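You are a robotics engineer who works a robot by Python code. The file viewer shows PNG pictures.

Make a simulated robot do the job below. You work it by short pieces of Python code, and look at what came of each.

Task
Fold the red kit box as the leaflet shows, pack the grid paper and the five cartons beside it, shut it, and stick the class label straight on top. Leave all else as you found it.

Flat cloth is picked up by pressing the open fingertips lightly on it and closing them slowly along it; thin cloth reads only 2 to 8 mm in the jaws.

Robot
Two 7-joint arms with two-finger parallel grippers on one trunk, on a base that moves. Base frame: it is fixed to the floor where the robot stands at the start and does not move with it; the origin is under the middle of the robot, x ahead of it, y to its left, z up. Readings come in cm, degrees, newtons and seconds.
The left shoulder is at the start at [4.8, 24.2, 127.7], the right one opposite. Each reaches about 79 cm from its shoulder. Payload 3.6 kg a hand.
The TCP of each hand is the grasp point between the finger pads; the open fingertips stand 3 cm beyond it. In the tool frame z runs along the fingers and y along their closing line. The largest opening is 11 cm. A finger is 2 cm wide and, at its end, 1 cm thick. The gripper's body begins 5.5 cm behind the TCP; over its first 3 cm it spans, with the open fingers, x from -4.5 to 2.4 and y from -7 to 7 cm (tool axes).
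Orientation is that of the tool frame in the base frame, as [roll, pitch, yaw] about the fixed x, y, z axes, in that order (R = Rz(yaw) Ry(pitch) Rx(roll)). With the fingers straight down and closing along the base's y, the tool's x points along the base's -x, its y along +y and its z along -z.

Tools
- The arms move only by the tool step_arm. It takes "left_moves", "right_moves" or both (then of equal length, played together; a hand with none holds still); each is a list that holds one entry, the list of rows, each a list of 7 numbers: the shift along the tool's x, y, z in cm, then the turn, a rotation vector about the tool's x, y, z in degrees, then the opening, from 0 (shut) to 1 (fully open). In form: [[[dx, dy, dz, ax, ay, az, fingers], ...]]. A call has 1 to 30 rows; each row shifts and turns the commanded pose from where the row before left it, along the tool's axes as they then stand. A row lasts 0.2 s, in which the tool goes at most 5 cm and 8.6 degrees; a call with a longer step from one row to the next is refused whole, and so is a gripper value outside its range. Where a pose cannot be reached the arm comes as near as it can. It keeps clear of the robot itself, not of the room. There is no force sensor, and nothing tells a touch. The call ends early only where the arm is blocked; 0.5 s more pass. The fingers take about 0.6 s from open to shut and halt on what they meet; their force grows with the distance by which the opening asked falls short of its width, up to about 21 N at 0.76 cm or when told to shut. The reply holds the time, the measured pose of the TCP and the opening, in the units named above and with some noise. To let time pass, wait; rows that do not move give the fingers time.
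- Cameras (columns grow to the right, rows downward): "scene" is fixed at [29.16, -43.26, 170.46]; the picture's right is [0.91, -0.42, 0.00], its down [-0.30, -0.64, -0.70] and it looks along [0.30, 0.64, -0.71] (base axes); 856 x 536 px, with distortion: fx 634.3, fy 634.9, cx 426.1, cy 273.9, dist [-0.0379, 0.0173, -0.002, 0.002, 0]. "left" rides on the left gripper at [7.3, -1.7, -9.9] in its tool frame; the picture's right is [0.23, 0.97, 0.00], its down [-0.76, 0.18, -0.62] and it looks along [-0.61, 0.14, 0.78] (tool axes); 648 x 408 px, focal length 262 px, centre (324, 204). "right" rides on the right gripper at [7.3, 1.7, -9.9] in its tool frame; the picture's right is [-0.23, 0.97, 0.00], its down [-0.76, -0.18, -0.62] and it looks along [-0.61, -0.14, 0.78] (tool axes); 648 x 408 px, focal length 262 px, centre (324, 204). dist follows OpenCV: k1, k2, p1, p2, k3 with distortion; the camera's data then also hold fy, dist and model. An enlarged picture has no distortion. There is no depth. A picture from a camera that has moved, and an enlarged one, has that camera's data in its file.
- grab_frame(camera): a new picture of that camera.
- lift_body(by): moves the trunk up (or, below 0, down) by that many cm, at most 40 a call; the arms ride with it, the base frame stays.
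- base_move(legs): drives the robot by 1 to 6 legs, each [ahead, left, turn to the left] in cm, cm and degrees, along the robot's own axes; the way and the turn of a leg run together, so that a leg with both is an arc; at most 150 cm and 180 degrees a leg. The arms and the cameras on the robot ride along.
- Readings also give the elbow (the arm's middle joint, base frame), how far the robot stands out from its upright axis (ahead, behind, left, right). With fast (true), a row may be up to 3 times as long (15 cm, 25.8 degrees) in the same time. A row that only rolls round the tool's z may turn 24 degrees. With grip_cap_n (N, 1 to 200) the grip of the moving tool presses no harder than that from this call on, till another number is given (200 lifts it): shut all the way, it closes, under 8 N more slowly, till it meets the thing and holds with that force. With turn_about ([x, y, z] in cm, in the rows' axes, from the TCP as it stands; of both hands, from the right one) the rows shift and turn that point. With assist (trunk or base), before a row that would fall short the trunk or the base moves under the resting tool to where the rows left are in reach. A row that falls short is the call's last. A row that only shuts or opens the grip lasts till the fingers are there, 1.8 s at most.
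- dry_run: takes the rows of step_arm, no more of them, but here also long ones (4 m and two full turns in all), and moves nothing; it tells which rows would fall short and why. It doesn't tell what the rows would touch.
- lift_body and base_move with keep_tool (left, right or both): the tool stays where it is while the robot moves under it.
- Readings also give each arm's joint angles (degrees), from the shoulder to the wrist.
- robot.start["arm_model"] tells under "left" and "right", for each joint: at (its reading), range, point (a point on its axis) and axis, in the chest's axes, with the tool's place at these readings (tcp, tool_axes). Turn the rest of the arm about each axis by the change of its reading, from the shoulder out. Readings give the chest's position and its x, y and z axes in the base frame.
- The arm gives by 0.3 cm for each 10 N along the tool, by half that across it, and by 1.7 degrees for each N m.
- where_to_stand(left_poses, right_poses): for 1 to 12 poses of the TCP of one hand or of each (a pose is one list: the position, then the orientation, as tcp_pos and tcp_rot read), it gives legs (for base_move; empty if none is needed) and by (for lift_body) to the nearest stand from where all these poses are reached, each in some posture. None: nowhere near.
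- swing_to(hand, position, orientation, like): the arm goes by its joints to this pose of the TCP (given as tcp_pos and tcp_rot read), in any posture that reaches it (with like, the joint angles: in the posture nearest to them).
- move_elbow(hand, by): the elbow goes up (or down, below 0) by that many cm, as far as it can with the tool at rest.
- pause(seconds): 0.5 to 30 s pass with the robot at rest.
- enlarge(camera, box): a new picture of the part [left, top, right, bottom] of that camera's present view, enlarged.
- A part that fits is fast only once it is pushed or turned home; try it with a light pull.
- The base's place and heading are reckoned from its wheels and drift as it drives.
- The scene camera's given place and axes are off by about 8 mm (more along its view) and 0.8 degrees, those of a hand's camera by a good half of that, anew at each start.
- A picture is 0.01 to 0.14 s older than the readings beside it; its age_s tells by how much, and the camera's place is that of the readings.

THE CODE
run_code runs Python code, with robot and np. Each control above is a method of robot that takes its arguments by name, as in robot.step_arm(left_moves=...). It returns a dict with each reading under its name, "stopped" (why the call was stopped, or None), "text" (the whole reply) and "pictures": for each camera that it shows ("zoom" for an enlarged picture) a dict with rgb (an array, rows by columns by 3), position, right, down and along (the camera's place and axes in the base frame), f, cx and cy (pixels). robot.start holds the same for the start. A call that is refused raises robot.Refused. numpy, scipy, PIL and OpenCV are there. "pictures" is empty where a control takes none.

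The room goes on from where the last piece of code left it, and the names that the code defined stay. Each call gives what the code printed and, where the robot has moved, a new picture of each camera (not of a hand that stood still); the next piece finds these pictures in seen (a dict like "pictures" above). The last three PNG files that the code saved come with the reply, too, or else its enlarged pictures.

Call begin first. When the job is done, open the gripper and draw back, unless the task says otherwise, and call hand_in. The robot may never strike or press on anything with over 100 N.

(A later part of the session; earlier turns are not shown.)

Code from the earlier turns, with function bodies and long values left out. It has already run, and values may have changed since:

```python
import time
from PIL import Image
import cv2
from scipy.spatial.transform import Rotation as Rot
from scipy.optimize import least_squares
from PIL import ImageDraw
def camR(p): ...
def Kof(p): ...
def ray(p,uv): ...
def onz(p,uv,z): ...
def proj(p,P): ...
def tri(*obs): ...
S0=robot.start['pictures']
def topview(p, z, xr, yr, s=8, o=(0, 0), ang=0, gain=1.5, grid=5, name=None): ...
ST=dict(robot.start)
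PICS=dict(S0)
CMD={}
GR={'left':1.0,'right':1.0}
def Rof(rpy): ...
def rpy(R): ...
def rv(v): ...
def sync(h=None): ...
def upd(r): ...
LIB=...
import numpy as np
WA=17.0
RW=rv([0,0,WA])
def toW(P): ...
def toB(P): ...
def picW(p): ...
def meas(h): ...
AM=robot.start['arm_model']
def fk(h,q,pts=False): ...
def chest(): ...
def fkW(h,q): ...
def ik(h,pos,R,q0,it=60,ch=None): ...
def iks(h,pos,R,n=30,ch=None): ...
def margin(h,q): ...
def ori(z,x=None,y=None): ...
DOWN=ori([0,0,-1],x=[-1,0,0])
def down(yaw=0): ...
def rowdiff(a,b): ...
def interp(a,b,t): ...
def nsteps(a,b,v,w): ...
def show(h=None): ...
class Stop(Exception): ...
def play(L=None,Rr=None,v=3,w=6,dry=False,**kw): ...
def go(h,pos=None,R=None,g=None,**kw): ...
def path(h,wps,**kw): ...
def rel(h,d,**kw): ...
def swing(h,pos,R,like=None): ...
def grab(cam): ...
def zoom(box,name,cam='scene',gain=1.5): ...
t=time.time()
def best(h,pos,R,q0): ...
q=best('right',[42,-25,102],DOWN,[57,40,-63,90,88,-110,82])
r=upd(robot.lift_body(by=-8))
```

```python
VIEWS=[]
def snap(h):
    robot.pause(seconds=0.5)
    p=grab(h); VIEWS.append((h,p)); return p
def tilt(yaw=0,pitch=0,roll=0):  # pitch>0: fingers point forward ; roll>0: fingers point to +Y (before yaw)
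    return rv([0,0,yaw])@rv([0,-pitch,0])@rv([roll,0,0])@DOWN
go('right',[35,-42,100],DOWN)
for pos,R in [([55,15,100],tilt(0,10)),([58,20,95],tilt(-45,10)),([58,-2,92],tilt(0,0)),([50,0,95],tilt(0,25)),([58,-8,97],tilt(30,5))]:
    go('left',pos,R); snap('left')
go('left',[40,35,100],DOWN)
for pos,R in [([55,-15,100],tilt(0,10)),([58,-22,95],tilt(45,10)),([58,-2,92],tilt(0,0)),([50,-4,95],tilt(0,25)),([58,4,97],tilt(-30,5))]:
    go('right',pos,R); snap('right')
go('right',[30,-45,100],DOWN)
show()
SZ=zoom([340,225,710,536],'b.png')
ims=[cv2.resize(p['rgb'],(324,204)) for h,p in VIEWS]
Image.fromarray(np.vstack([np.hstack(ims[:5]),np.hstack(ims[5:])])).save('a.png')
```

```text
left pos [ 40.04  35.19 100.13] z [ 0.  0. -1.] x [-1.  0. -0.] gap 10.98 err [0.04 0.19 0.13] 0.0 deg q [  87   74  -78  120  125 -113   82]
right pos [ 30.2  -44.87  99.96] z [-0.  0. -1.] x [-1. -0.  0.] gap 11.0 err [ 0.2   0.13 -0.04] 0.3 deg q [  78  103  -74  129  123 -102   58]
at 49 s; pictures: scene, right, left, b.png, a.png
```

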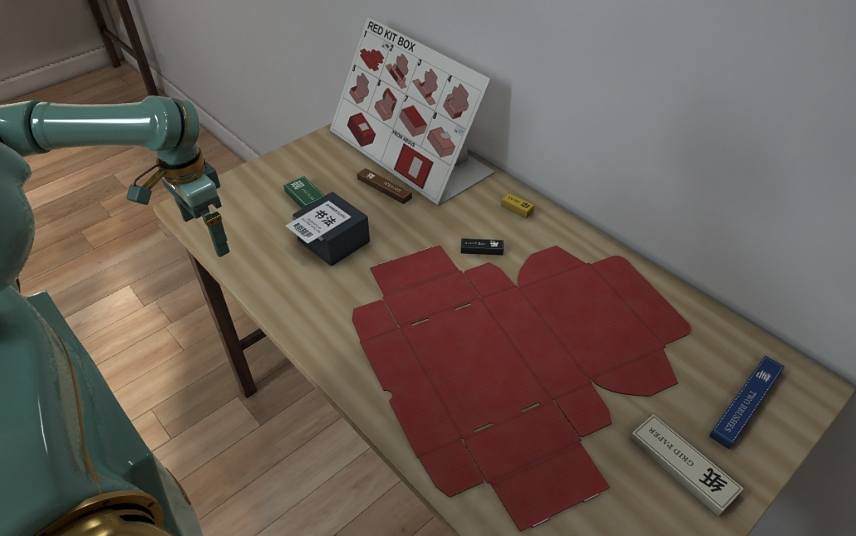

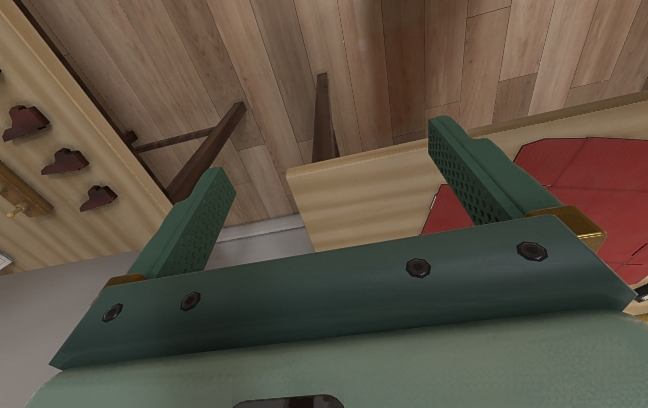

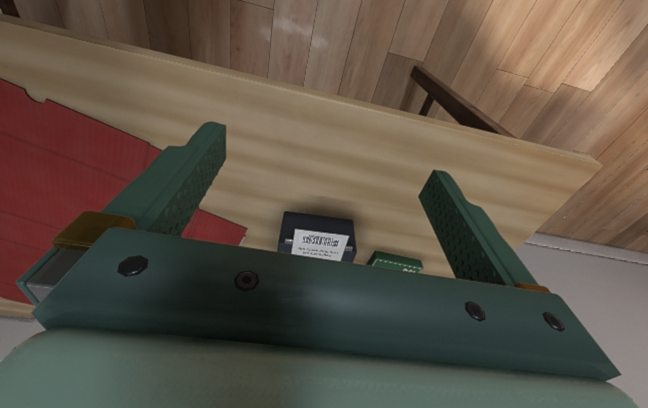

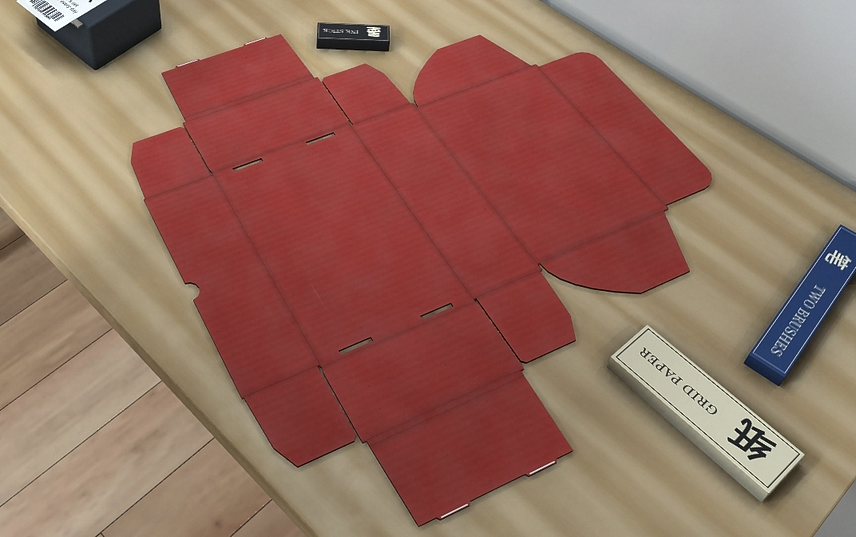

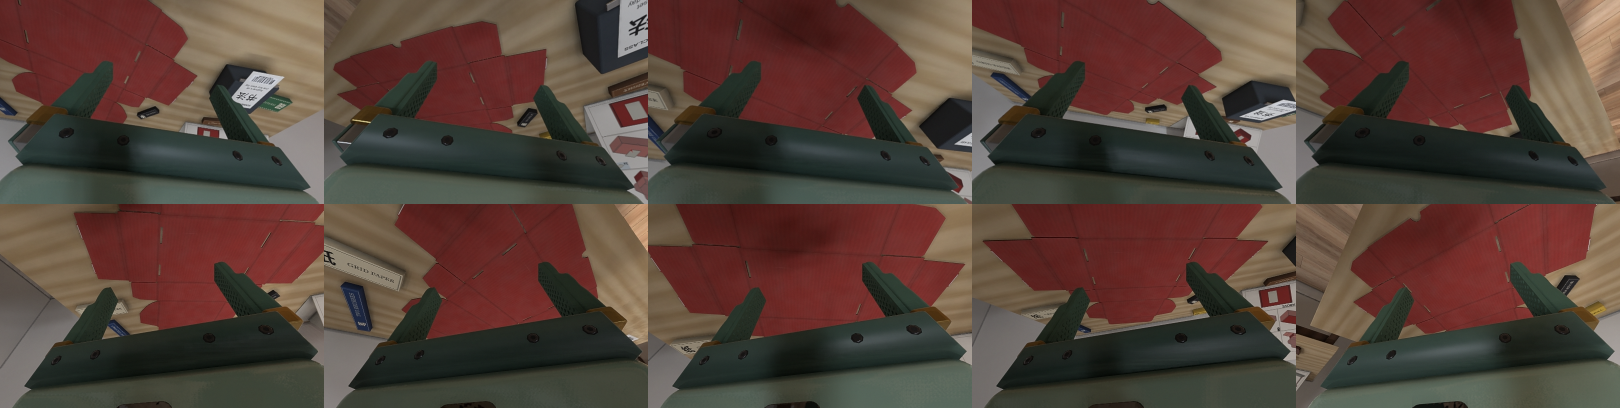

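```python
from scipy.spatial import cKDTree
from scipy import ndimage as ndi
def redness(im):
    f=cv2.GaussianBlur(im.astype(np.float32),(0,0),0.7)
    return (f[...,0]-f[...,1])/(f.sum(-1)+20)
def contour(p,excl=None,thr=0.17):
    im=p['rgb'];rd=redness(im);U=4
    big=cv2.resize(rd,None,fx=U,fy=U,interpolation=cv2.INTER_LINEAR)>thr
    lab,n=ndi.label(big);sz=np.bincount(lab.ravel());sz[0]=0
    big=np.isin(lab,np.where(sz>U*U*1500)[0])
    cs,_=cv2.findContours(big.astype(np.uint8),cv2.RETR_LIST,cv2.CHAIN_APPROX_NONE)
    P=(np.vstack([c[:,0] for c in cs if len(c)>30])+.5)/U
    H,W=rd.shape;ok=(P[:,0]>3)&(P[:,0]<W-3)&(P[:,1]>3)&(P[:,1]<H-3)
    P=P[ok]
    if excl is not None: P=P[~excl[P[:,1].astype(int),P[:,0].astype(int)]]
    return P
def gmask(h):
    m=np.zeros((408,648),np.uint8)
    if h=='left': pts=[(0,280),(50,235),(80,208),(125,208),(165,143),(205,118),(229,121),(229,165),(190,232),(450,268),(416,200),(432,167),(448,167),(490,210),(540,282),(648,300),(648,408),(0,408)]
    else: pts=[(0,330),(100,275),(175,200),(205,163),(224,163),(239,193),(212,265),(470,220),(426,152),(426,113),(448,111),(495,138),(565,202),(610,228),(648,290),(648,408),(0,408)]
    cv2.fillPoly(m,[np.array(pts)],1);return cv2.dilate(m,np.ones((11,11)))>0
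def corr(p,c):
    R=camR(p);q=dict(p);q['position']=np.array(p['position'])+R@c[:3];R2=R@rv(c[3:])
    q['right'],q['down'],q['along']=R2.T;return q
SF=grab('scene')
cS=contour(SZ)
CV=[(h,p,contour(p,gmask(h))[::12]) for h,p in VIEWS]
print([len(c) for _,_,c in CV],len(cS))
def res(x,pri=True):
    ref=onz(corr(SZ,x[:6]),cS,x[18])[:,:2];T=cKDTree(ref);out=[]
    for h,p,c in CV:
        pc=corr(p,x[6:12] if h=='left' else x[12:18]);P=onz(pc,c,x[18])
        d,i=T.query(P[:,:2]);dist=np.linalg.norm(P-pc['position'],axis=1)
        out.append(d*30/dist)
    out=np.concatenate(out)
    if not pri: return out
    return np.r_[out,x[:18]/np.array([.8,.8,1.2,.8,.8,.8]+[.45]*12)*0.12]
x=np.zeros(19);x[18]=75
for fs in (1.0,0.3,0.1):
    s=least_squares(res,x,loss='soft_l1' if fs>0.2 else 'cauchy',f_scale=fs,diff_step=None,x_scale=1,jac=lambda x:np.array([(res(x+0.02*e)-res(x-0.02*e))/0.04 for e in np.eye(19)]).T,max_nfev=40);x=s.x
    print(x[:6],x[6:12],x[12:18],x[18],np.median(res(x,False)))
print(camR(SZ).T@camR(SF))
```

```text
[249, 395, 227, 280, 263, 321, 191, 265, 410, 223] 8579
[ 0.58  2.55 -0.48  0.44 -0.66  0.02] [ 0.35 -0.22  0.5  -0.25 -1.08 -0.33] [ 1.35  0.94  0.45  0.92 -1.75 -0.33] 76.21953389544173 0.1622590169757811
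[ 0.14  1.39 -0.53 -0.11 -0.46  0.22] [-0.14 -0.21  0.21 -0.36 -0.25 -0.05] [ 0.51  0.39  0.25  0.13 -0.76  0.29] 76.20013512409743 0.07314099284671961
[-0.19  1.02 -0.91 -0.26 -0.31  0.35] [-0.3  -0.16 -0.05 -0.41  0.06  0.1 ] [ 0.05  0.11  0.06 -0.28 -0.29  0.65] 76.19503698302672 0.03852976528858565
[[ 1.  0. -0.]
 [ 0.  1. -0.]
 [-0. -0.  1.]]
at 49 s; pictures: none, as the robot has not moved
```

```python
def make_res(x0):
    ref=onz(corr(SZ,x0[:6]),cS,x0[18])[:,:2];T=cKDTree(ref);M=[]
    for h,p,c in CV:
        pc=corr(p,x0[6:12] if h=='left' else x0[12:18]);P=onz(pc,c,x0[18]);d,i=T.query(P[:,:2])
        _,nb=T.query(ref[i],k=25);Q=ref[nb]-ref[nb].mean(1,keepdims=True)
        w,v=np.linalg.eigh(np.einsum('nki,nkj->nij',Q,Q));ok=(w[:,0]<0.03*w[:,1])&(d<0.5)
        M.append((h,p,c[ok],i[ok],v[ok,:,0],30/np.linalg.norm(P-pc['position'],axis=1)[ok]))
    def f(x):
        ref=onz(corr(SZ,x[:6]),cS,x[18])[:,:2];out=[]
        for h,p,c,i,n,w in M:
            P=onz(corr(p,x[6:12] if h=='left' else x[12:18]),c,x[18])[:,:2]
            out.append(((P-ref[i])*n).sum(1)*w)
        return np.r_[np.concatenate(out),x[:18]/np.array([.8,.8,1.2,.8,.8,.8]+[.45]*12)*0.1]
    return f
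for it in range(5):
    f=make_res(x);s=least_squares(f,x,loss='soft_l1',f_scale=0.08,jac=lambda x:np.array([(f(x+0.02*e)-f(x-0.02*e))/0.04 for e in np.eye(19)]).T);x=s.x
    print(x[:6],x[6:12],x[12:18],x[18],np.median(np.abs(s.fun)))
CC={'scene':x[:6].copy(),'left':x[6:12].copy(),'right':x[12:18].copy()};ZB=x[18]
def cgrab(cam): return corr(grab(cam),CC[cam])
def czoom(box,name,cam='scene',gain=1.5): return corr(zoom(box,name,cam,gain),CC[cam])
topview(corr(SZ,CC['scene']),ZB,(44,114),(-18,54),s=15,ang=-17,grid=5,name='a.png');
```

```text
[-0.24  0.22 -0.86 -0.64 -0.27  0.5 ] [-0.22 -0.18  0.04 -0.35 -0.06  0.11] [ 0.17  0.08  0.12 -0.26 -0.43  0.63] 76.16593482945713 0.03163381998707674
[-0.25  0.15 -0.86 -0.68 -0.27  0.51] [-0.21 -0.18  0.04 -0.35 -0.07  0.11] [ 0.18  0.08  0.12 -0.26 -0.44  0.62] 76.16191293030852 0.0316112121262356
[-0.25  0.14 -0.86 -0.68 -0.27  0.51] [-0.21 -0.18  0.04 -0.35 -0.07  0.11] [ 0.18  0.08  0.12 -0.26 -0.44  0.62] 76.16209391835999 0.0317507489460957
[-0.25  0.14 -0.86 -0.68 -0.27  0.51] [-0.21 -0.18  0.04 -0.35 -0.07  0.11] [ 0.18  0.08  0.12 -0.26 -0.44  0.62] 76.16164273627287 0.031778889461274384
[-0.25  0.14 -0.86 -0.68 -0.27  0.51] [-0.21 -0.18  0.04 -0.35 -0.07  0.11] [ 0.18  0.08  0.12 -0.26 -0.44  0.62] 76.16168999657403 0.03171193543589774
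at 49 s; pictures: a.png
```

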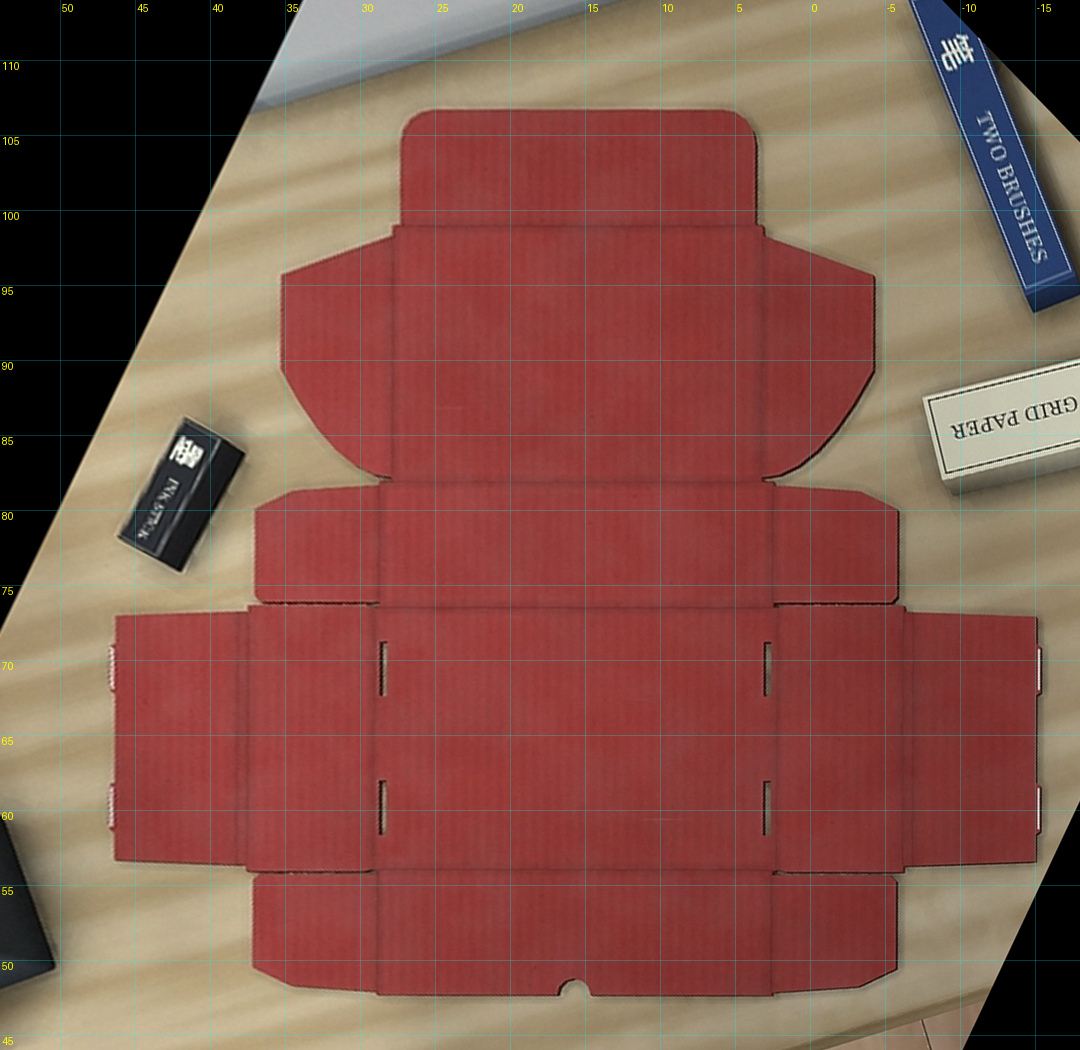

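```python
p1=czoom([405,385,615,536],None)
topview(p1,ZB,(46,76),(-17,6),s=36,ang=-17,grid=5,name='a.png',gain=2.2)
p2=czoom([345,235,525,350],None)
topview(p2,ZB,(46,76),(25,48),s=36,ang=-17,grid=5,name='b.png',gain=1.7)
czoom([520,480,620,536],'c.png',gain=2.2);
```

```text
at 49 s; pictures: a.png, b.png, c.png
```

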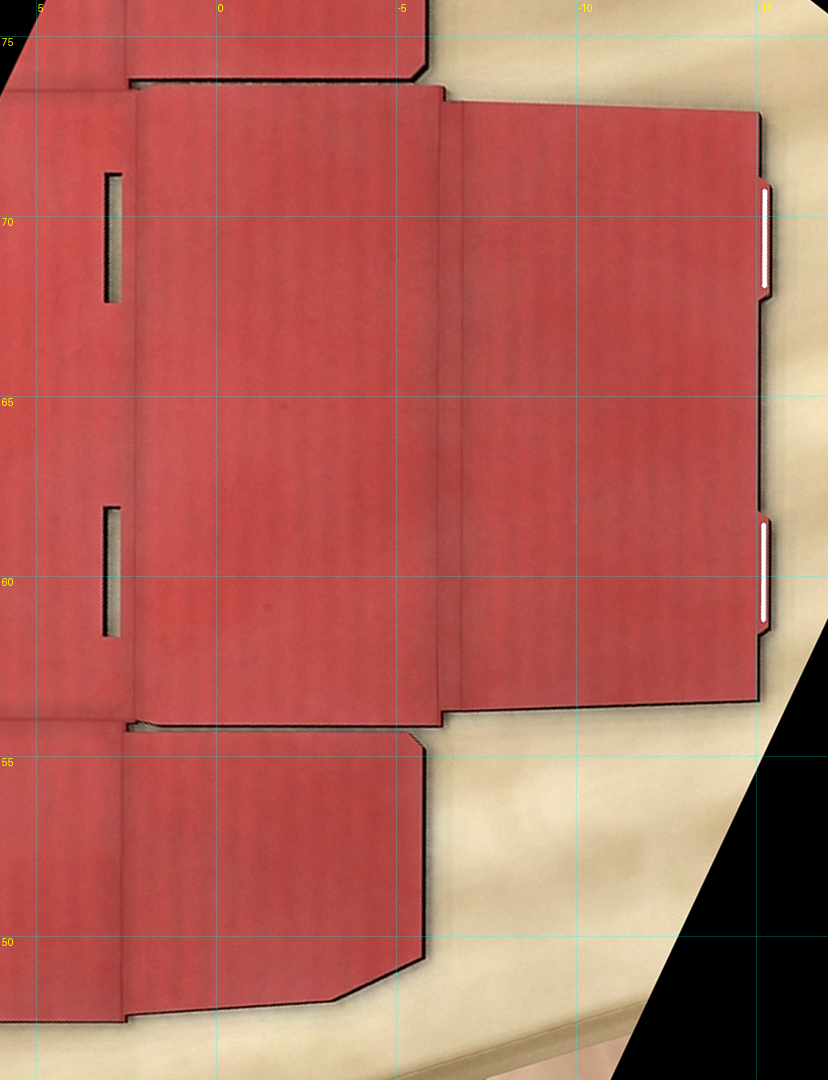

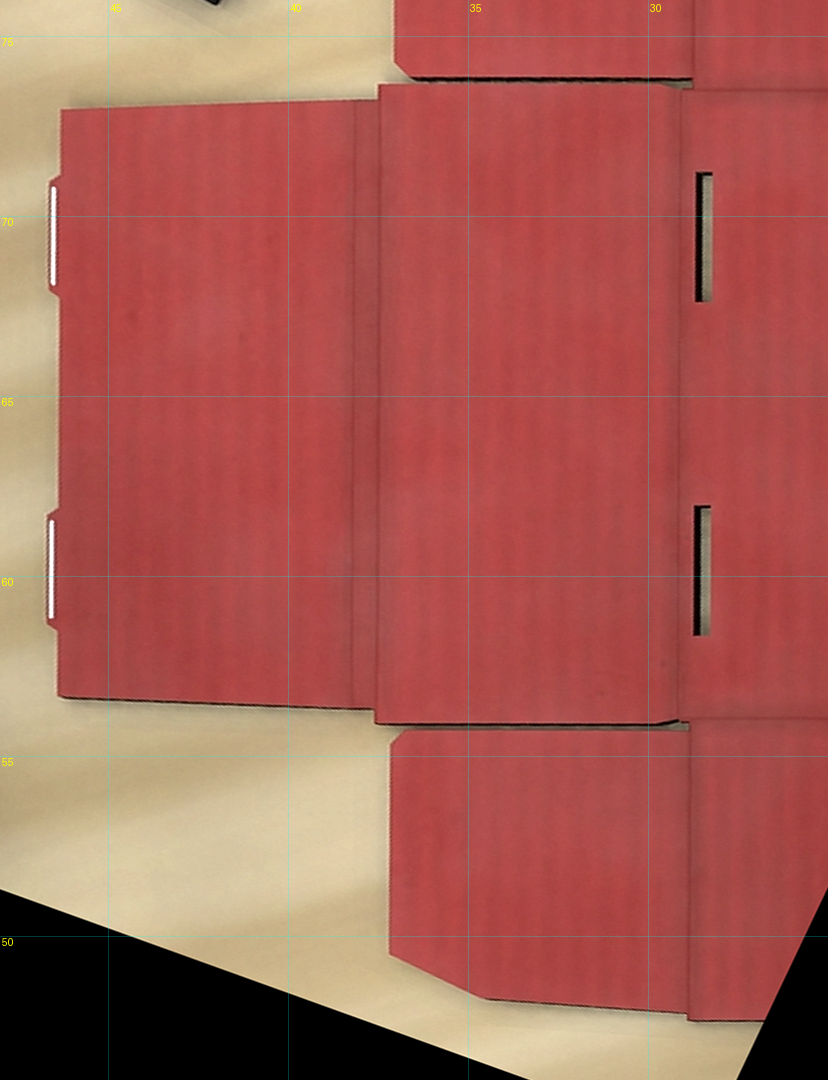

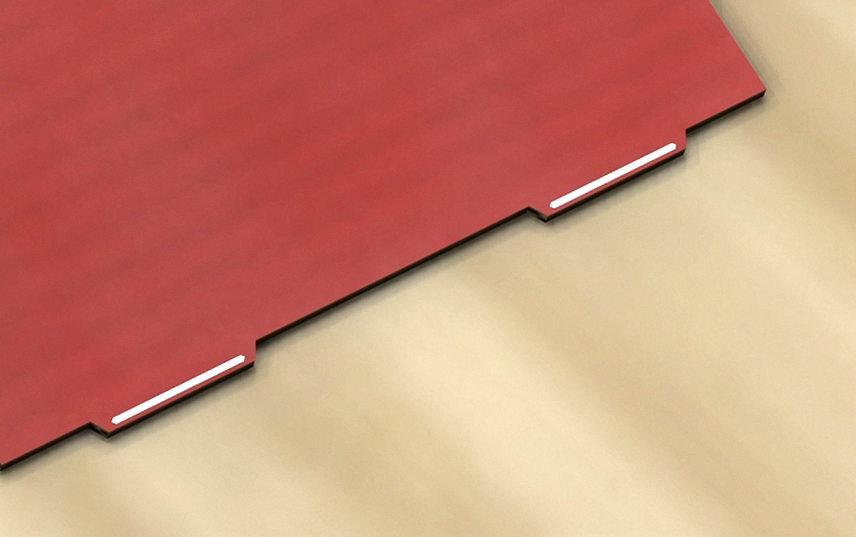

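```python
r=upd(robot.base_move(legs=[[9,0,0]])); print(r['robot x, y, heading'],r['stands out']); sync()
VIEWS2=[]
def snap2(h):
    robot.pause(seconds=0.5); p=cgrab(h); VIEWS2.append((h,p)); return p
go('left',[52,8,95],tilt(0,5)); snap2('left')
go('left',[45,35,100],DOWN)
go('right',[52,-14,95],tilt(0,5)); snap2('right')
go('right',[38,-45,100],DOWN)
SZc=corr(SZ,CC['scene']); ref0=onz(SZc,cS,ZB)[:,:2]
def icp2(P,ref,T0=(0,0,0),c=(66,-4)):
    # returns (dx,dy,dth) moving ref about c onto P
    T=cKDTree(ref);x=np.array(T0,float);c=np.array(c,float)
    for it,thr in enumerate([3,2,1,1,.6,.5,.4,.3,.3,.3]):
        def back(x):
            a=np.radians(x[2]);return (P-c-x[:2])@np.array([[np.cos(a),-np.sin(a)],[np.sin(a),np.cos(a)]])+c
        d,i=T.query(back(x));_,nb=T.query(ref[i],k=25);Q=ref[nb]-ref[nb].mean(1,keepdims=True)
        w,v=np.linalg.eigh(np.einsum('nki,nkj->nij',Q,Q));ok=(d<thr)&(w[:,0]<0.05*w[:,1])
        s=least_squares(lambda x:((back(x)-ref[i])*v[:,:,0]).sum(1)[ok],x,loss='soft_l1',f_scale=0.08);x=s.x
    return x,np.median(np.abs(s.fun)),ok.mean()
Ps=[onz(p,contour(p,gmask(h))[::6],ZB)[:,:2] for h,p in VIEWS2]
for P in Ps: print(icp2(P,ref0))
print(icp2(np.vstack(Ps),ref0)); show()
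topview(cgrab('scene'),76,(35,118),(-60,82),s=8,grid=10,name='a.png');
```

```text
[8.62, 2.48, 17.4] [45.6, 32.3, 60.3, 61.7]
(array([-0.1 ,  0.02, -0.18]), np.float64(0.07305357215260237), np.float64(0.8389261744966443))
(array([ 0.22,  0.1 , -0.01]), np.float64(0.03414172970968481), np.float64(0.8087986463620981))
(array([0.12, 0.1 , 0.16]), np.float64(0.07422873952253253), np.float64(0.7321772639691715))
left pos [45.02 35.03 99.9 ] z [ 0.  0. -1.] x [-1. -0. -0.] gap 10.98 err [ 0.02  0.03 -0.1 ] 0.2 deg q [  86   81  -78  129  124 -111   84]
right pos [ 37.9  -44.86 100.18] z [ 0. -0. -1.] x [-1. -0. -0.] gap 11.0 err [-0.1   0.14  0.18] 0.3 deg q [  79  106  -76  131  122 -101   57]
at 62 s; pictures: scene, right, left, a.png
```

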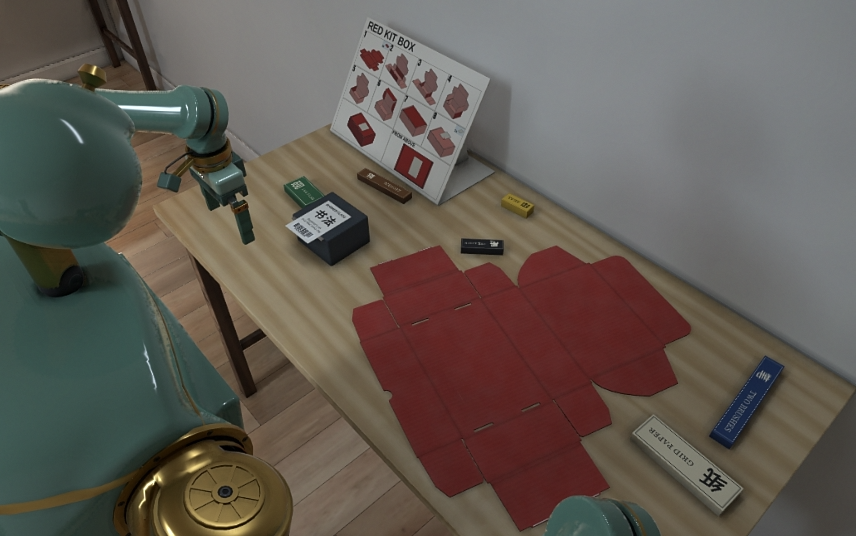

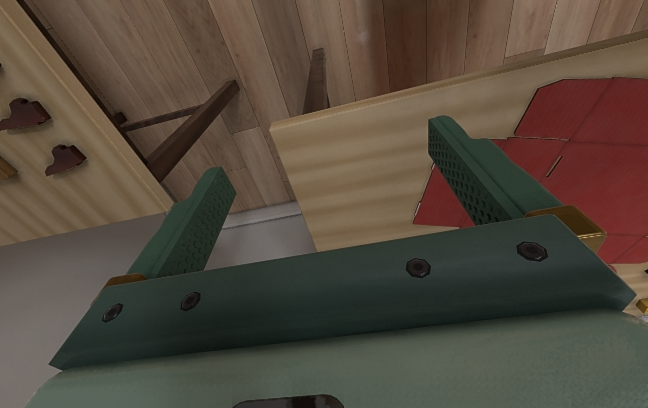

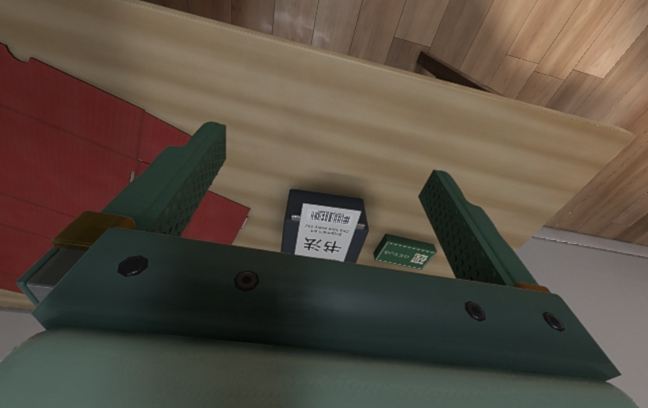

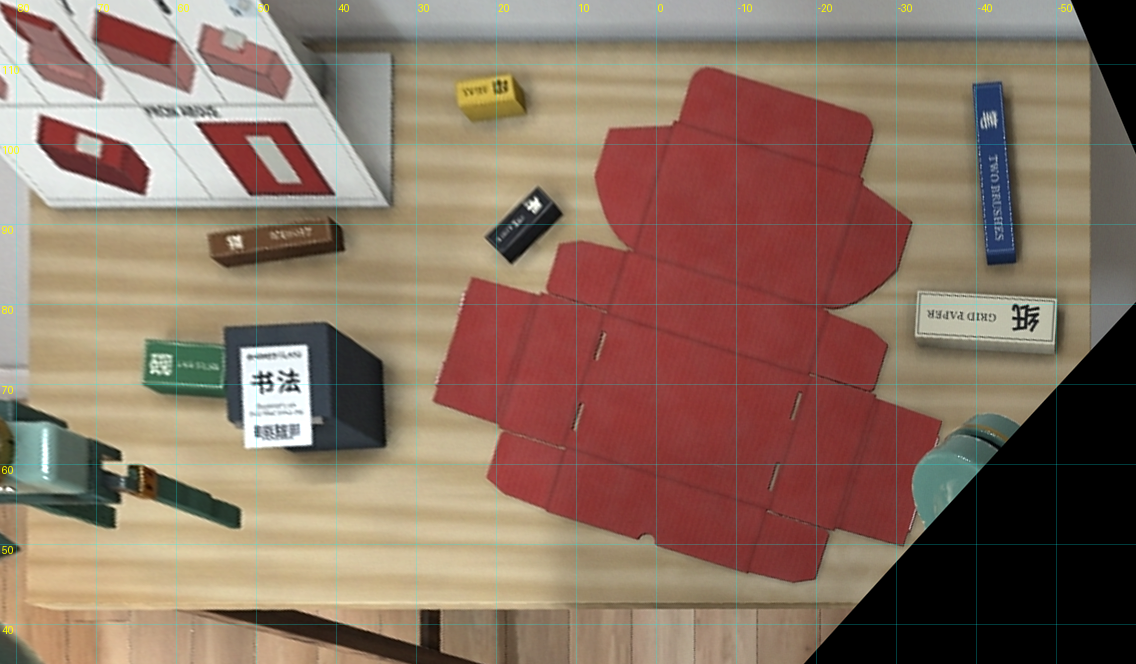

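```python
def mir(P): return [(u,-v) for u,v in P]
def flipu(P): return [(-u,v) for u,v in P]
ear=[(-9.08,13.13),(-9.08,21.0),(-9.55,21.5),(-15.35,21.5),(-16.55,18.9),(-16.95,13.13)]
outer=[(-8.92,13.45),(-8.92,21.85),(8.92,21.85),(8.92,13.45)]
strip=[(-8.5,21.85),(-8.5,22.5),(8.5,22.5),(8.5,21.85)]
inner=[(-8.5,22.5),(-8.17,30.72),(-6.35,30.72),(-6.2,31.05),(-3.1,31.05),(-2.95,30.72),(2.95,30.72),(3.1,31.05),(6.2,31.05),(6.35,30.72),(8.17,30.72),(8.5,22.5)]
dust=[(17.4,12.35),(17.6,13.7),(18.2,14.9),(19.9,16.8),(22.2,18.5),(24.6,19.8),(30.9,19.8),(33.5,12.35)]
# name: (parent, hinge point(u,v), outward dir, polygon)
PAN={'base':(None,None,None,[(-8.75,-13.45),(-8.75,13.45),(8.75,13.45),(8.75,-13.45)]),
'F':('base',(-8.75,0),(-1,0),[(-8.75,-13.13),(-17.15,-13.13),(-17.15,-1.05),(-16.4,-.75),(-16.1,0),(-16.4,.75),(-17.15,1.05),(-17.15,13.13),(-8.75,13.13)]),
'FL':('F',(0,13.13),(0,1),ear),'FR':('F',(0,-13.13),(0,-1),mir(ear)),
'B':('base',(8.75,0),(1,0),[(8.75,-13.13),(17.13,-13.13),(17.13,13.13),(8.75,13.13)]),
'BL':('B',(0,13.13),(0,1),flipu(ear)),'BR':('B',(0,-13.13),(0,-1),mir(flipu(ear))),
'Lid':('B',(17.13,0),(1,0),[(17.13,-12.35),(34.2,-12.35),(34.2,12.35),(17.13,12.35)]),
'DL':('Lid',(0,12.35),(0,1),dust),'DR':('Lid',(0,-12.35),(0,-1),mir(dust)),
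'T':('Lid',(34.2,0),(1,0),[(34.2,-11.85),(40,-11.8),(41.35,-11.2),(41.95,-9.8),(41.95,9.8),(41.35,11.2),(40,11.8),(34.2,11.85)]),
'SL':('base',(0,13.45),(0,1),outer),'sL':('SL',(0,21.85),(0,1),strip),'IL':('sL',(0,22.5),(0,1),inner),
'SR':('base',(0,-13.45),(0,-1),mir(outer)),'sR':('SR',(0,-21.85),(0,-1),mir(strip)),'IR':('sR',(0,-22.5),(0,-1),mir(inner))}
ZT=76.0; TH=0.16
BOX={'X':66.64,'Y':-3.86,'yaw':-17.2,'Z':ZT+TH/2,'pitch':0,'roll':0}
def frames(b):
    R0=rv([0,0,b['yaw']])@rv([0,-b.get('pitch',0),0])@rv([b.get('roll',0),0,0]);F={'base':(R0,np.array([b['X'],b['Y'],b['Z']]))}
    for k,(par,hp,od,poly) in PAN.items():
        if par is None: continue
        ax=np.cross([od[0],od[1],0],[0,0,1]);Rh=rv(ax*b.get(k,0));hp3=np.array([hp[0],hp[1],0.])
        R,t=F[par];F[k]=(R@Rh,t+R@(hp3-Rh@hp3))
    return F
def bp(b,k,u,v,w=0):
    R,t=frames(b)[k];return R@np.array([u,v,w],float)+t
def polys(b,w=0):
    F=frames(b);return {k:np.c_[np.array(PAN[k][3]),np.full(len(PAN[k][3]),w)]@F[k][0].T+F[k][1] for k in PAN}
def overlay(p,b,name,gain=1.6,col=(0,255,0,150),pts=None):
    I=Image.fromarray(np.clip(p['rgb'].astype(float)*gain,0,255).astype(np.uint8));D=ImageDraw.Draw(I,'RGBA')
    for k,P in polys(b,TH/2).items():
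        if (((P-p['position'])@np.array(p['along']))<1).any(): continue
        uv=proj(p,P)-.5;D.line([tuple(x) for x in np.vstack([uv,uv[:1]])],fill=col)
    if pts is not None:
        for u,v in proj(p,np.array(pts).reshape(-1,3))-.5: D.ellipse([u-2,v-2,u+2,v+2],outline=(255,255,0,255))
    I.save(name)
overlay(SZc,BOX,'a.png')
r=upd(robot.lift_body(by=-6)); print(toW(r['chest position']),r['stands out']); sync()
tgt=bp(BOX,'base',-2,2); print(tgt)
go('left',[tgt[0],tgt[1],83],down(-17.2)); show('left')
for z in (80.5,79.8,79.5,79.3,79.15,79.0,78.85):
    go('left',[tgt[0],tgt[1],z],v=0.5); print(z,meas('left')[0])
```

```text
[ 15.93   0.07 113.89] [41.3, 32.3, 61.6, 58.3]
[65.32 -1.36 76.08]
left pos [64.92 -1.65 82.96] z [-0.  0. -1.] x [-0.95  0.3   0.01] gap 10.98 err [-0.4  -0.3  -0.04] 0.4 deg q [  76   -2  -68   59   96 -117   76]
80.5 [65.16 -1.53 80.43]
79.8 [65.07 -1.46 79.64]
79.5 [65.13 -1.56 79.53]
79.3 [65.1  -1.52 79.3 ]
79.15 [65.12 -1.52 79.27]
79.0 [65.12 -1.52 79.27]
78.85 [65.12 -1.52 79.26]
at 71 s; pictures: scene, right, left, a.png
```

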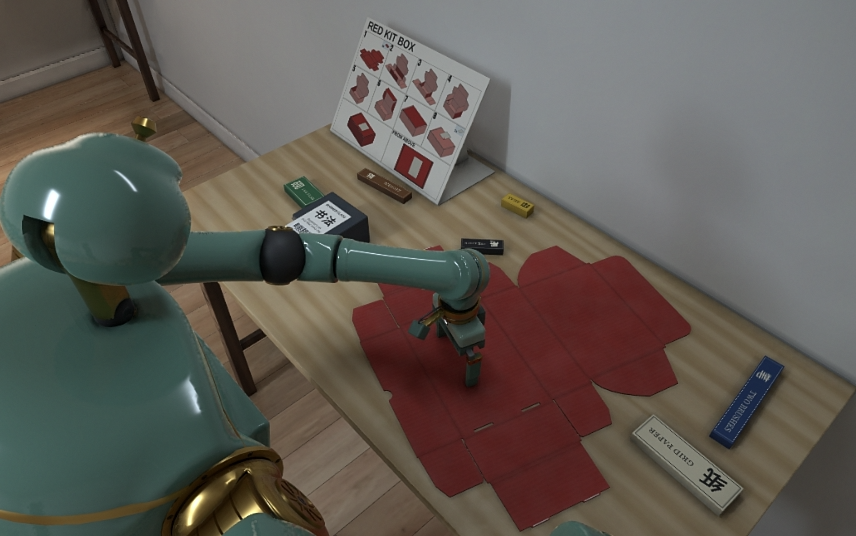

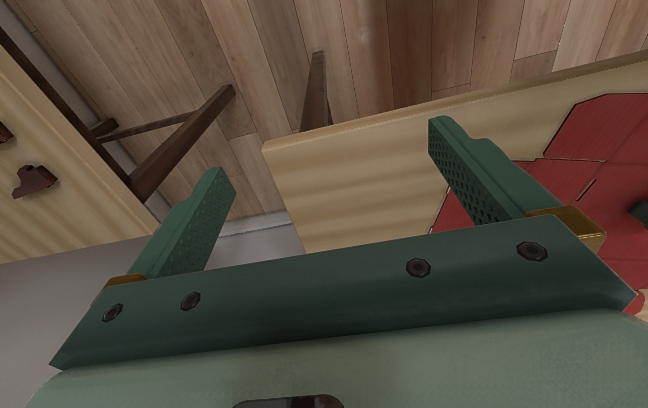

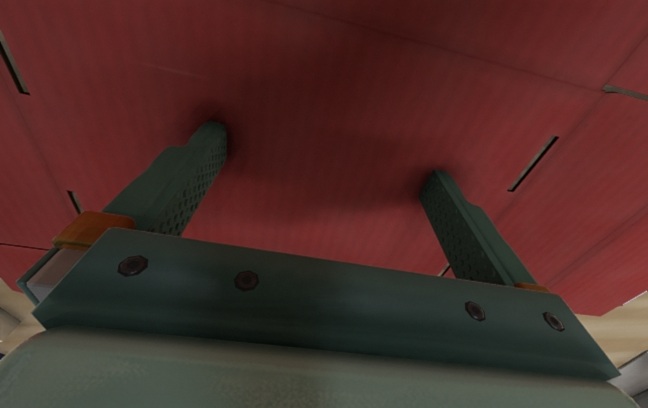

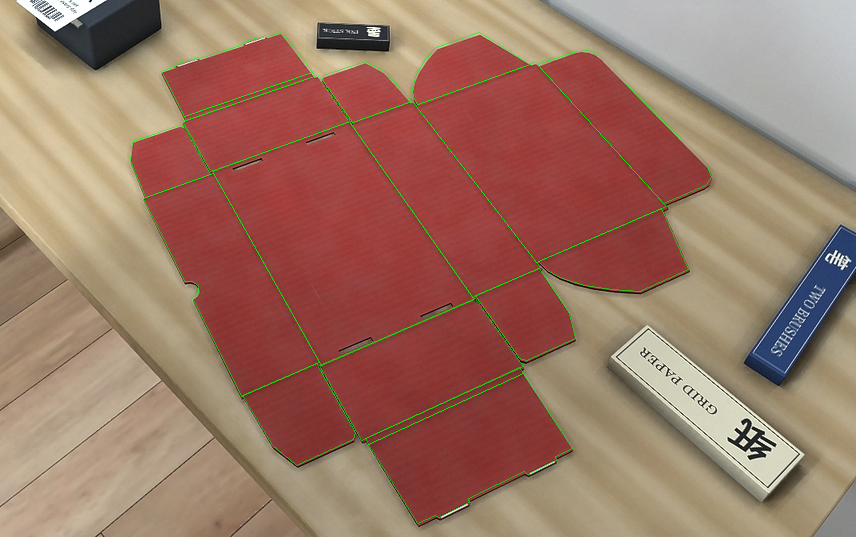

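```python
ZC=79.27
go('left',[tgt[0],tgt[1],79.0],v=0.5)
go('left',[tgt[0]-9,tgt[1],79.0],v=0.8); show('left')
b2=dict(BOX,X=51.9,Y=-4,yaw=0); t2=bp(b2,'base',-2,2)
go('left',[t2[0],t2[1],79.0],down(0),v=0.6,w=1.5); show('left')
overlay(czoom([300,225,690,536],None),b2,'a.png')
```

```text
left pos [56.03 -1.5  79.25] z [ 0. -0. -1.] x [-0.95  0.3  -0.  ] gap 10.97 err [-0.29 -0.14  0.25] 0.2 deg q [  67    6  -74   84   95 -119   94]
left pos [49.64 -2.18 79.29] z [-0. -0. -1.] x [-1.    0.01  0.  ] gap 10.96 err [-0.26 -0.18  0.29] 0.6 deg q [  67    9  -80   98   98 -121  124]
at 77 s; pictures: scene, left, a.png
```

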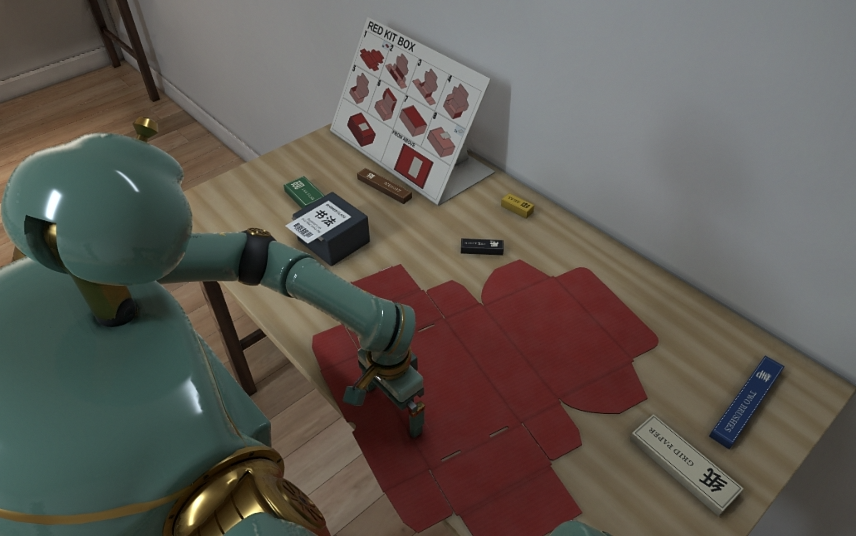

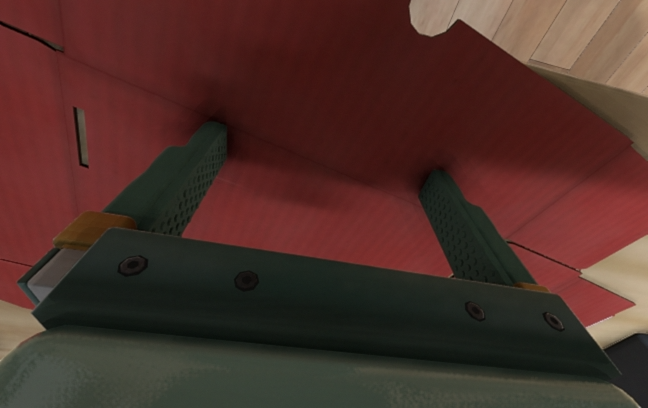

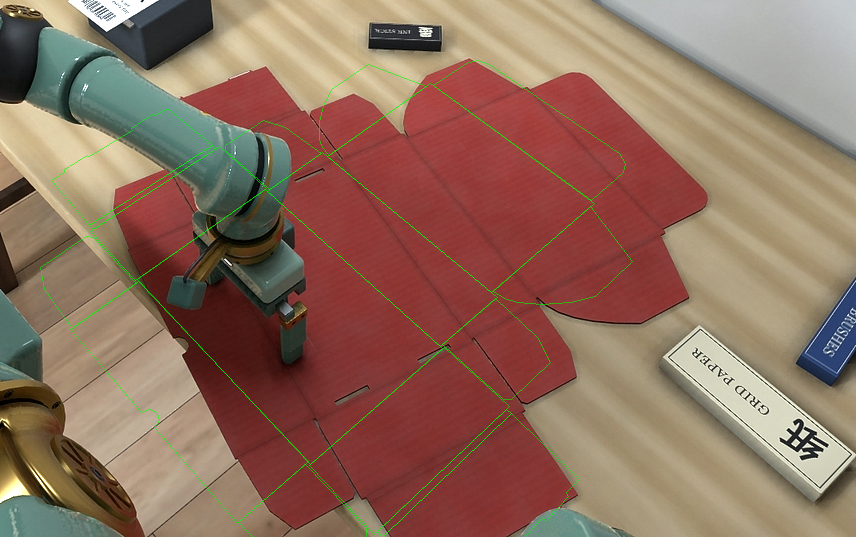

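```python
go('left',[50,-2,84],v=1.5); go('left',[50,20,95])
def dens(P,step=0.25):
    out=[]
    for a,b in zip(P,np.roll(P,-1,0)):
        n=max(1,int(np.linalg.norm(b-a)/step));out+=[a+(b-a)*t for t in np.arange(n)/n]
    return np.array(out)
def fitbox(pics,b,keys,w=TH/2,thrs=(40,25,15,10,6,4,3,2.5),excl=None,verbose=True,prior=None):
    """fit silhouette points (red contour) to model panel edges in image space"""
    b=dict(b);C=[]
    for p in pics:
        c=contour(p,p.get('excl'));C.append(c[::max(1,len(c)//700)])
    def segs(bb,p):
        A=[];B=[]
        for k,P in polys(bb,w).items():
            uv=proj(p,P);ok=((P-p['position'])@np.array(p['along']))>2
            uv[~ok]=np.nan
            A.append(uv);B.append(np.roll(uv,-1,0))
        return np.vstack(A),np.vstack(B)
    x=np.array([b.get(k,0.) for k in keys],float);x0=x.copy()
    for thr in thrs:
        bb=dict(b,**dict(zip(keys,x)));M=[]
        for p,c in zip(pics,C):
            A,B=segs(bb,p);D=B-A;t=np.clip(((c[:,None]-A)*D).sum(-1)/(D*D).sum(-1),0,1)
            d=np.linalg.norm(c[:,None]-A-t[...,None]*D,axis=-1);d[np.isnan(d)]=1e9;i=d.argmin(1);ok=d.min(1)<thr
            M.append((c[ok],i[ok]))
        def f(x):
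            bb=dict(b,**dict(zip(keys,x)));o=[]
            for p,(c,i) in zip(pics,M):
                A,B=segs(bb,p);D=B[i]-A[i];D/=np.linalg.norm(D,axis=1,keepdims=True)
                o.append(np.nan_to_num((c-A[i])[:,0]*D[:,1]-(c-A[i])[:,1]*D[:,0]))
            return np.r_[np.concatenate(o),(x-x0)*0.05]
        s=least_squares(f,x,loss='cauchy',f_scale=max(1,thr/4),max_nfev=12,jac=lambda x:np.array([(f(x+0.02*e)-f(x-0.02*e))/0.04 for e in np.eye(len(x))]).T);x=s.x
    b.update({k:float(v) for k,v in zip(keys,x)})
    if verbose: print({k:round(b[k],2) for k in keys},'res %.2f'%np.median(np.abs(s.fun)),'used',[round(len(m[0])/len(c),2) for m,c in zip(M,C)])
    return b
p=czoom([300,225,690,536],None)
BOX=fitbox([p],dict(BOX,X=59,Y=-4,yaw=-15),['X','Y','yaw'])
overlay(p,BOX,'a.png')
```

```text
{'X': 58.12, 'Y': -3.66, 'yaw': -13.69} res 0.37 used [0.75]
at 81 s; pictures: scene, left, a.png
```

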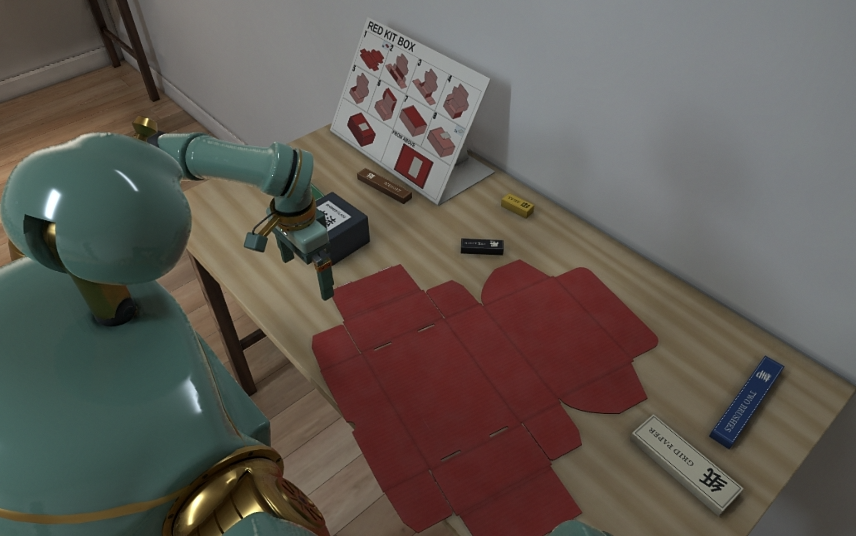

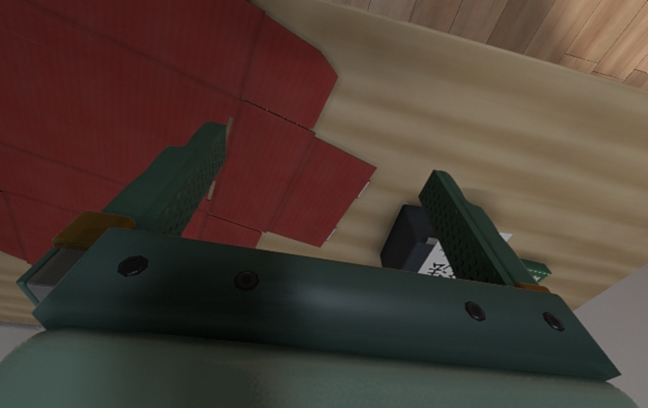

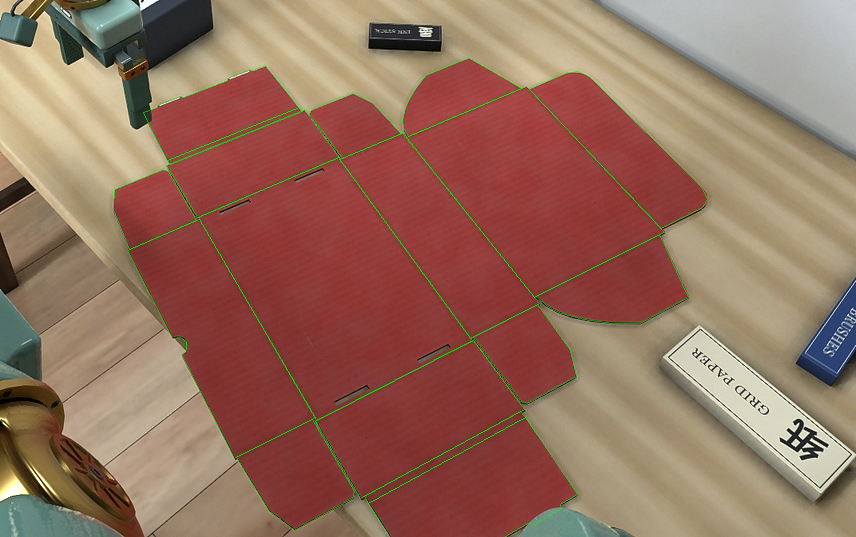

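```python
def look(keys=('X','Y','yaw'),box=(280,225,690,536),name='a.png',**kw):
    global BOX
    p=czoom(box,None); BOX=fitbox([p],BOX,list(keys),**kw); overlay(p,BOX,name); return p
t=bp(BOX,'base',0,17); print(t)
go('left',[t[0],t[1],82],down(0),0.0)
go('left',[t[0],t[1],78.85],v=0.6); show('left')
go('left',[t[0]-6,t[1]-0.5,78.85],v=0.6); show('left')
rel('left',[0,0,3],v=1.5); go('left',[50,28,95])
look();
```

```text
[62.14 12.85 76.08]
left pos [61.99 12.71 79.34] z [-0.   -0.01 -1.  ] x [-1.    0.01 -0.  ] gap 0.0 err [-0.16 -0.14  0.49] 0.7 deg q [  65   23  -64   85   96 -118   91]
left pos [56.15 12.16 79.36] z [ 0. -0. -1.] x [-1.    0.01 -0.  ] gap 0.0 err [ 0.   -0.2   0.51] 0.5 deg q [  61   28  -66  101   97 -120  103]
{'X': 54.18, 'Y': -4.29, 'yaw': -8.74} res 0.41 used [0.7]
at 90 s; pictures: scene, left, a.png
```

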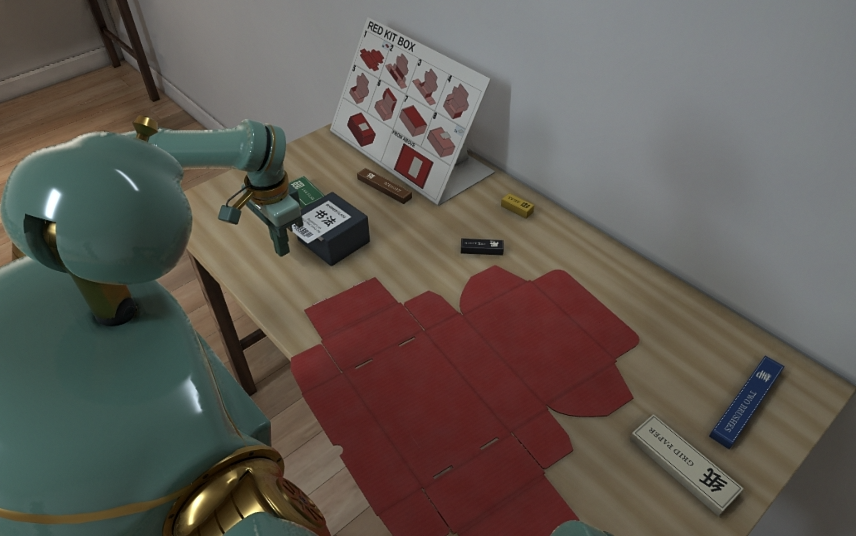

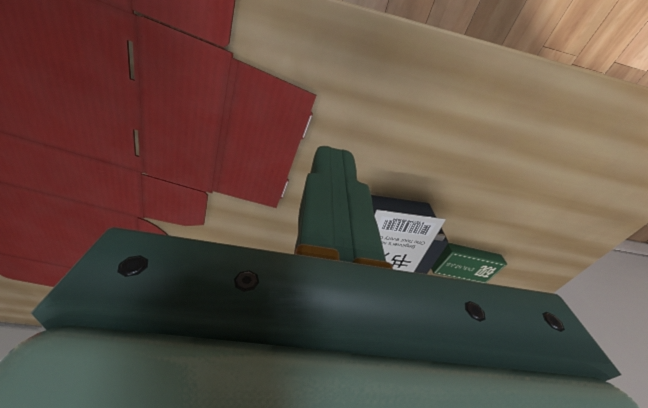

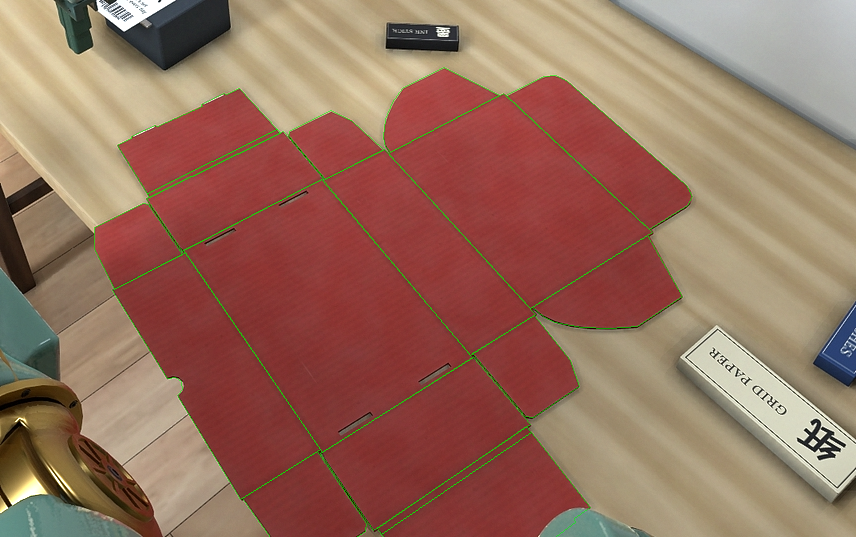

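```python
def both(L,R,**kw): return play(L=L,Rr=R,**kw)
def slide2(target,ptL,ptR,press=0.45,yawL=0,yawR=0):
    global BOX
    a=bp(BOX,'base',*ptL);b=bp(BOX,'base',*ptR);z=ZC-press
    both([([a[0],a[1],83],down(BOX['yaw']+yawL),0)],[([b[0],b[1],83],down(BOX['yaw']+yawR),0)])
    both([([a[0],a[1],z],None)],[([b[0],b[1],z],None)],v=0.7); show()
    L=[];R=[]
    for t in np.linspace(0,1,5)[1:]:
        bb=dict(BOX,**{k:BOX[k]+(target[k]-BOX[k])*t for k in target})
        a=bp(bb,'base',*ptL);b=bp(bb,'base',*ptR)
        L.append(([a[0],a[1],z],down(bb['yaw']+yawL)));R.append(([b[0],b[1],z],down(bb['yaw']+yawR)))
    both(L,R,v=0.6,w=1.5); show()
    both([(CMD['left'][0]+[0,0,4],None)],[(CMD['right'][0]+[0,0,4],None)],v=1.5)
    BOX=bb
go('right',[48,-30,92],DOWN,0)
slide2({'X':47.5,'Y':-0.3,'yaw':0},(3,17),(3,-17))
both([([48,32,95],DOWN)],[([42,-45,95],DOWN)])
look(box=(250,225,690,536));
```

```text
left pos [59.41 11.89 79.29] z [ 0. -0. -1.] x [-0.99  0.16 -0.  ] gap 0.0 err [-0.31 -0.16  0.47] 0.4 deg q [  62   24  -63   91   96 -121   89]
right pos [ 54.46 -21.47  79.3 ] z [ 0.  0. -1.] x [-0.99  0.15 -0.  ] gap 0.0 err [-0.1   0.08  0.48] 0.1 deg q [-63 147  38 109 104 -52  92]
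NOTE ['right hand out of reach, approached as far as the arm can: row 13 (row 13: joint 1, 2 at its end (1 is at the shoulder); short by 0.4 cm and 0.0 degrees)']
left pos [53.7  14.72 79.16] z [ 0.01 -0.01 -1.  ] x [-1.    0.06 -0.01] gap 0.0 err [ 3.2  -1.98  0.34] 3.5 deg q [  58   34  -65  108   98 -121  102]
right pos [ 52.28 -19.06  79.35] z [ 0.  0. -1.] x [-1.    0.06 -0.  ] gap 0.0 err [ 1.78 -1.76  0.53] 3.2 deg q [-65 147  42 114  98 -56  97]
{'X': 50.71, 'Y': -2.12, 'yaw': -4.26} res 0.37 used [0.87]
at 103 s; pictures: scene, right, left, a.png
```

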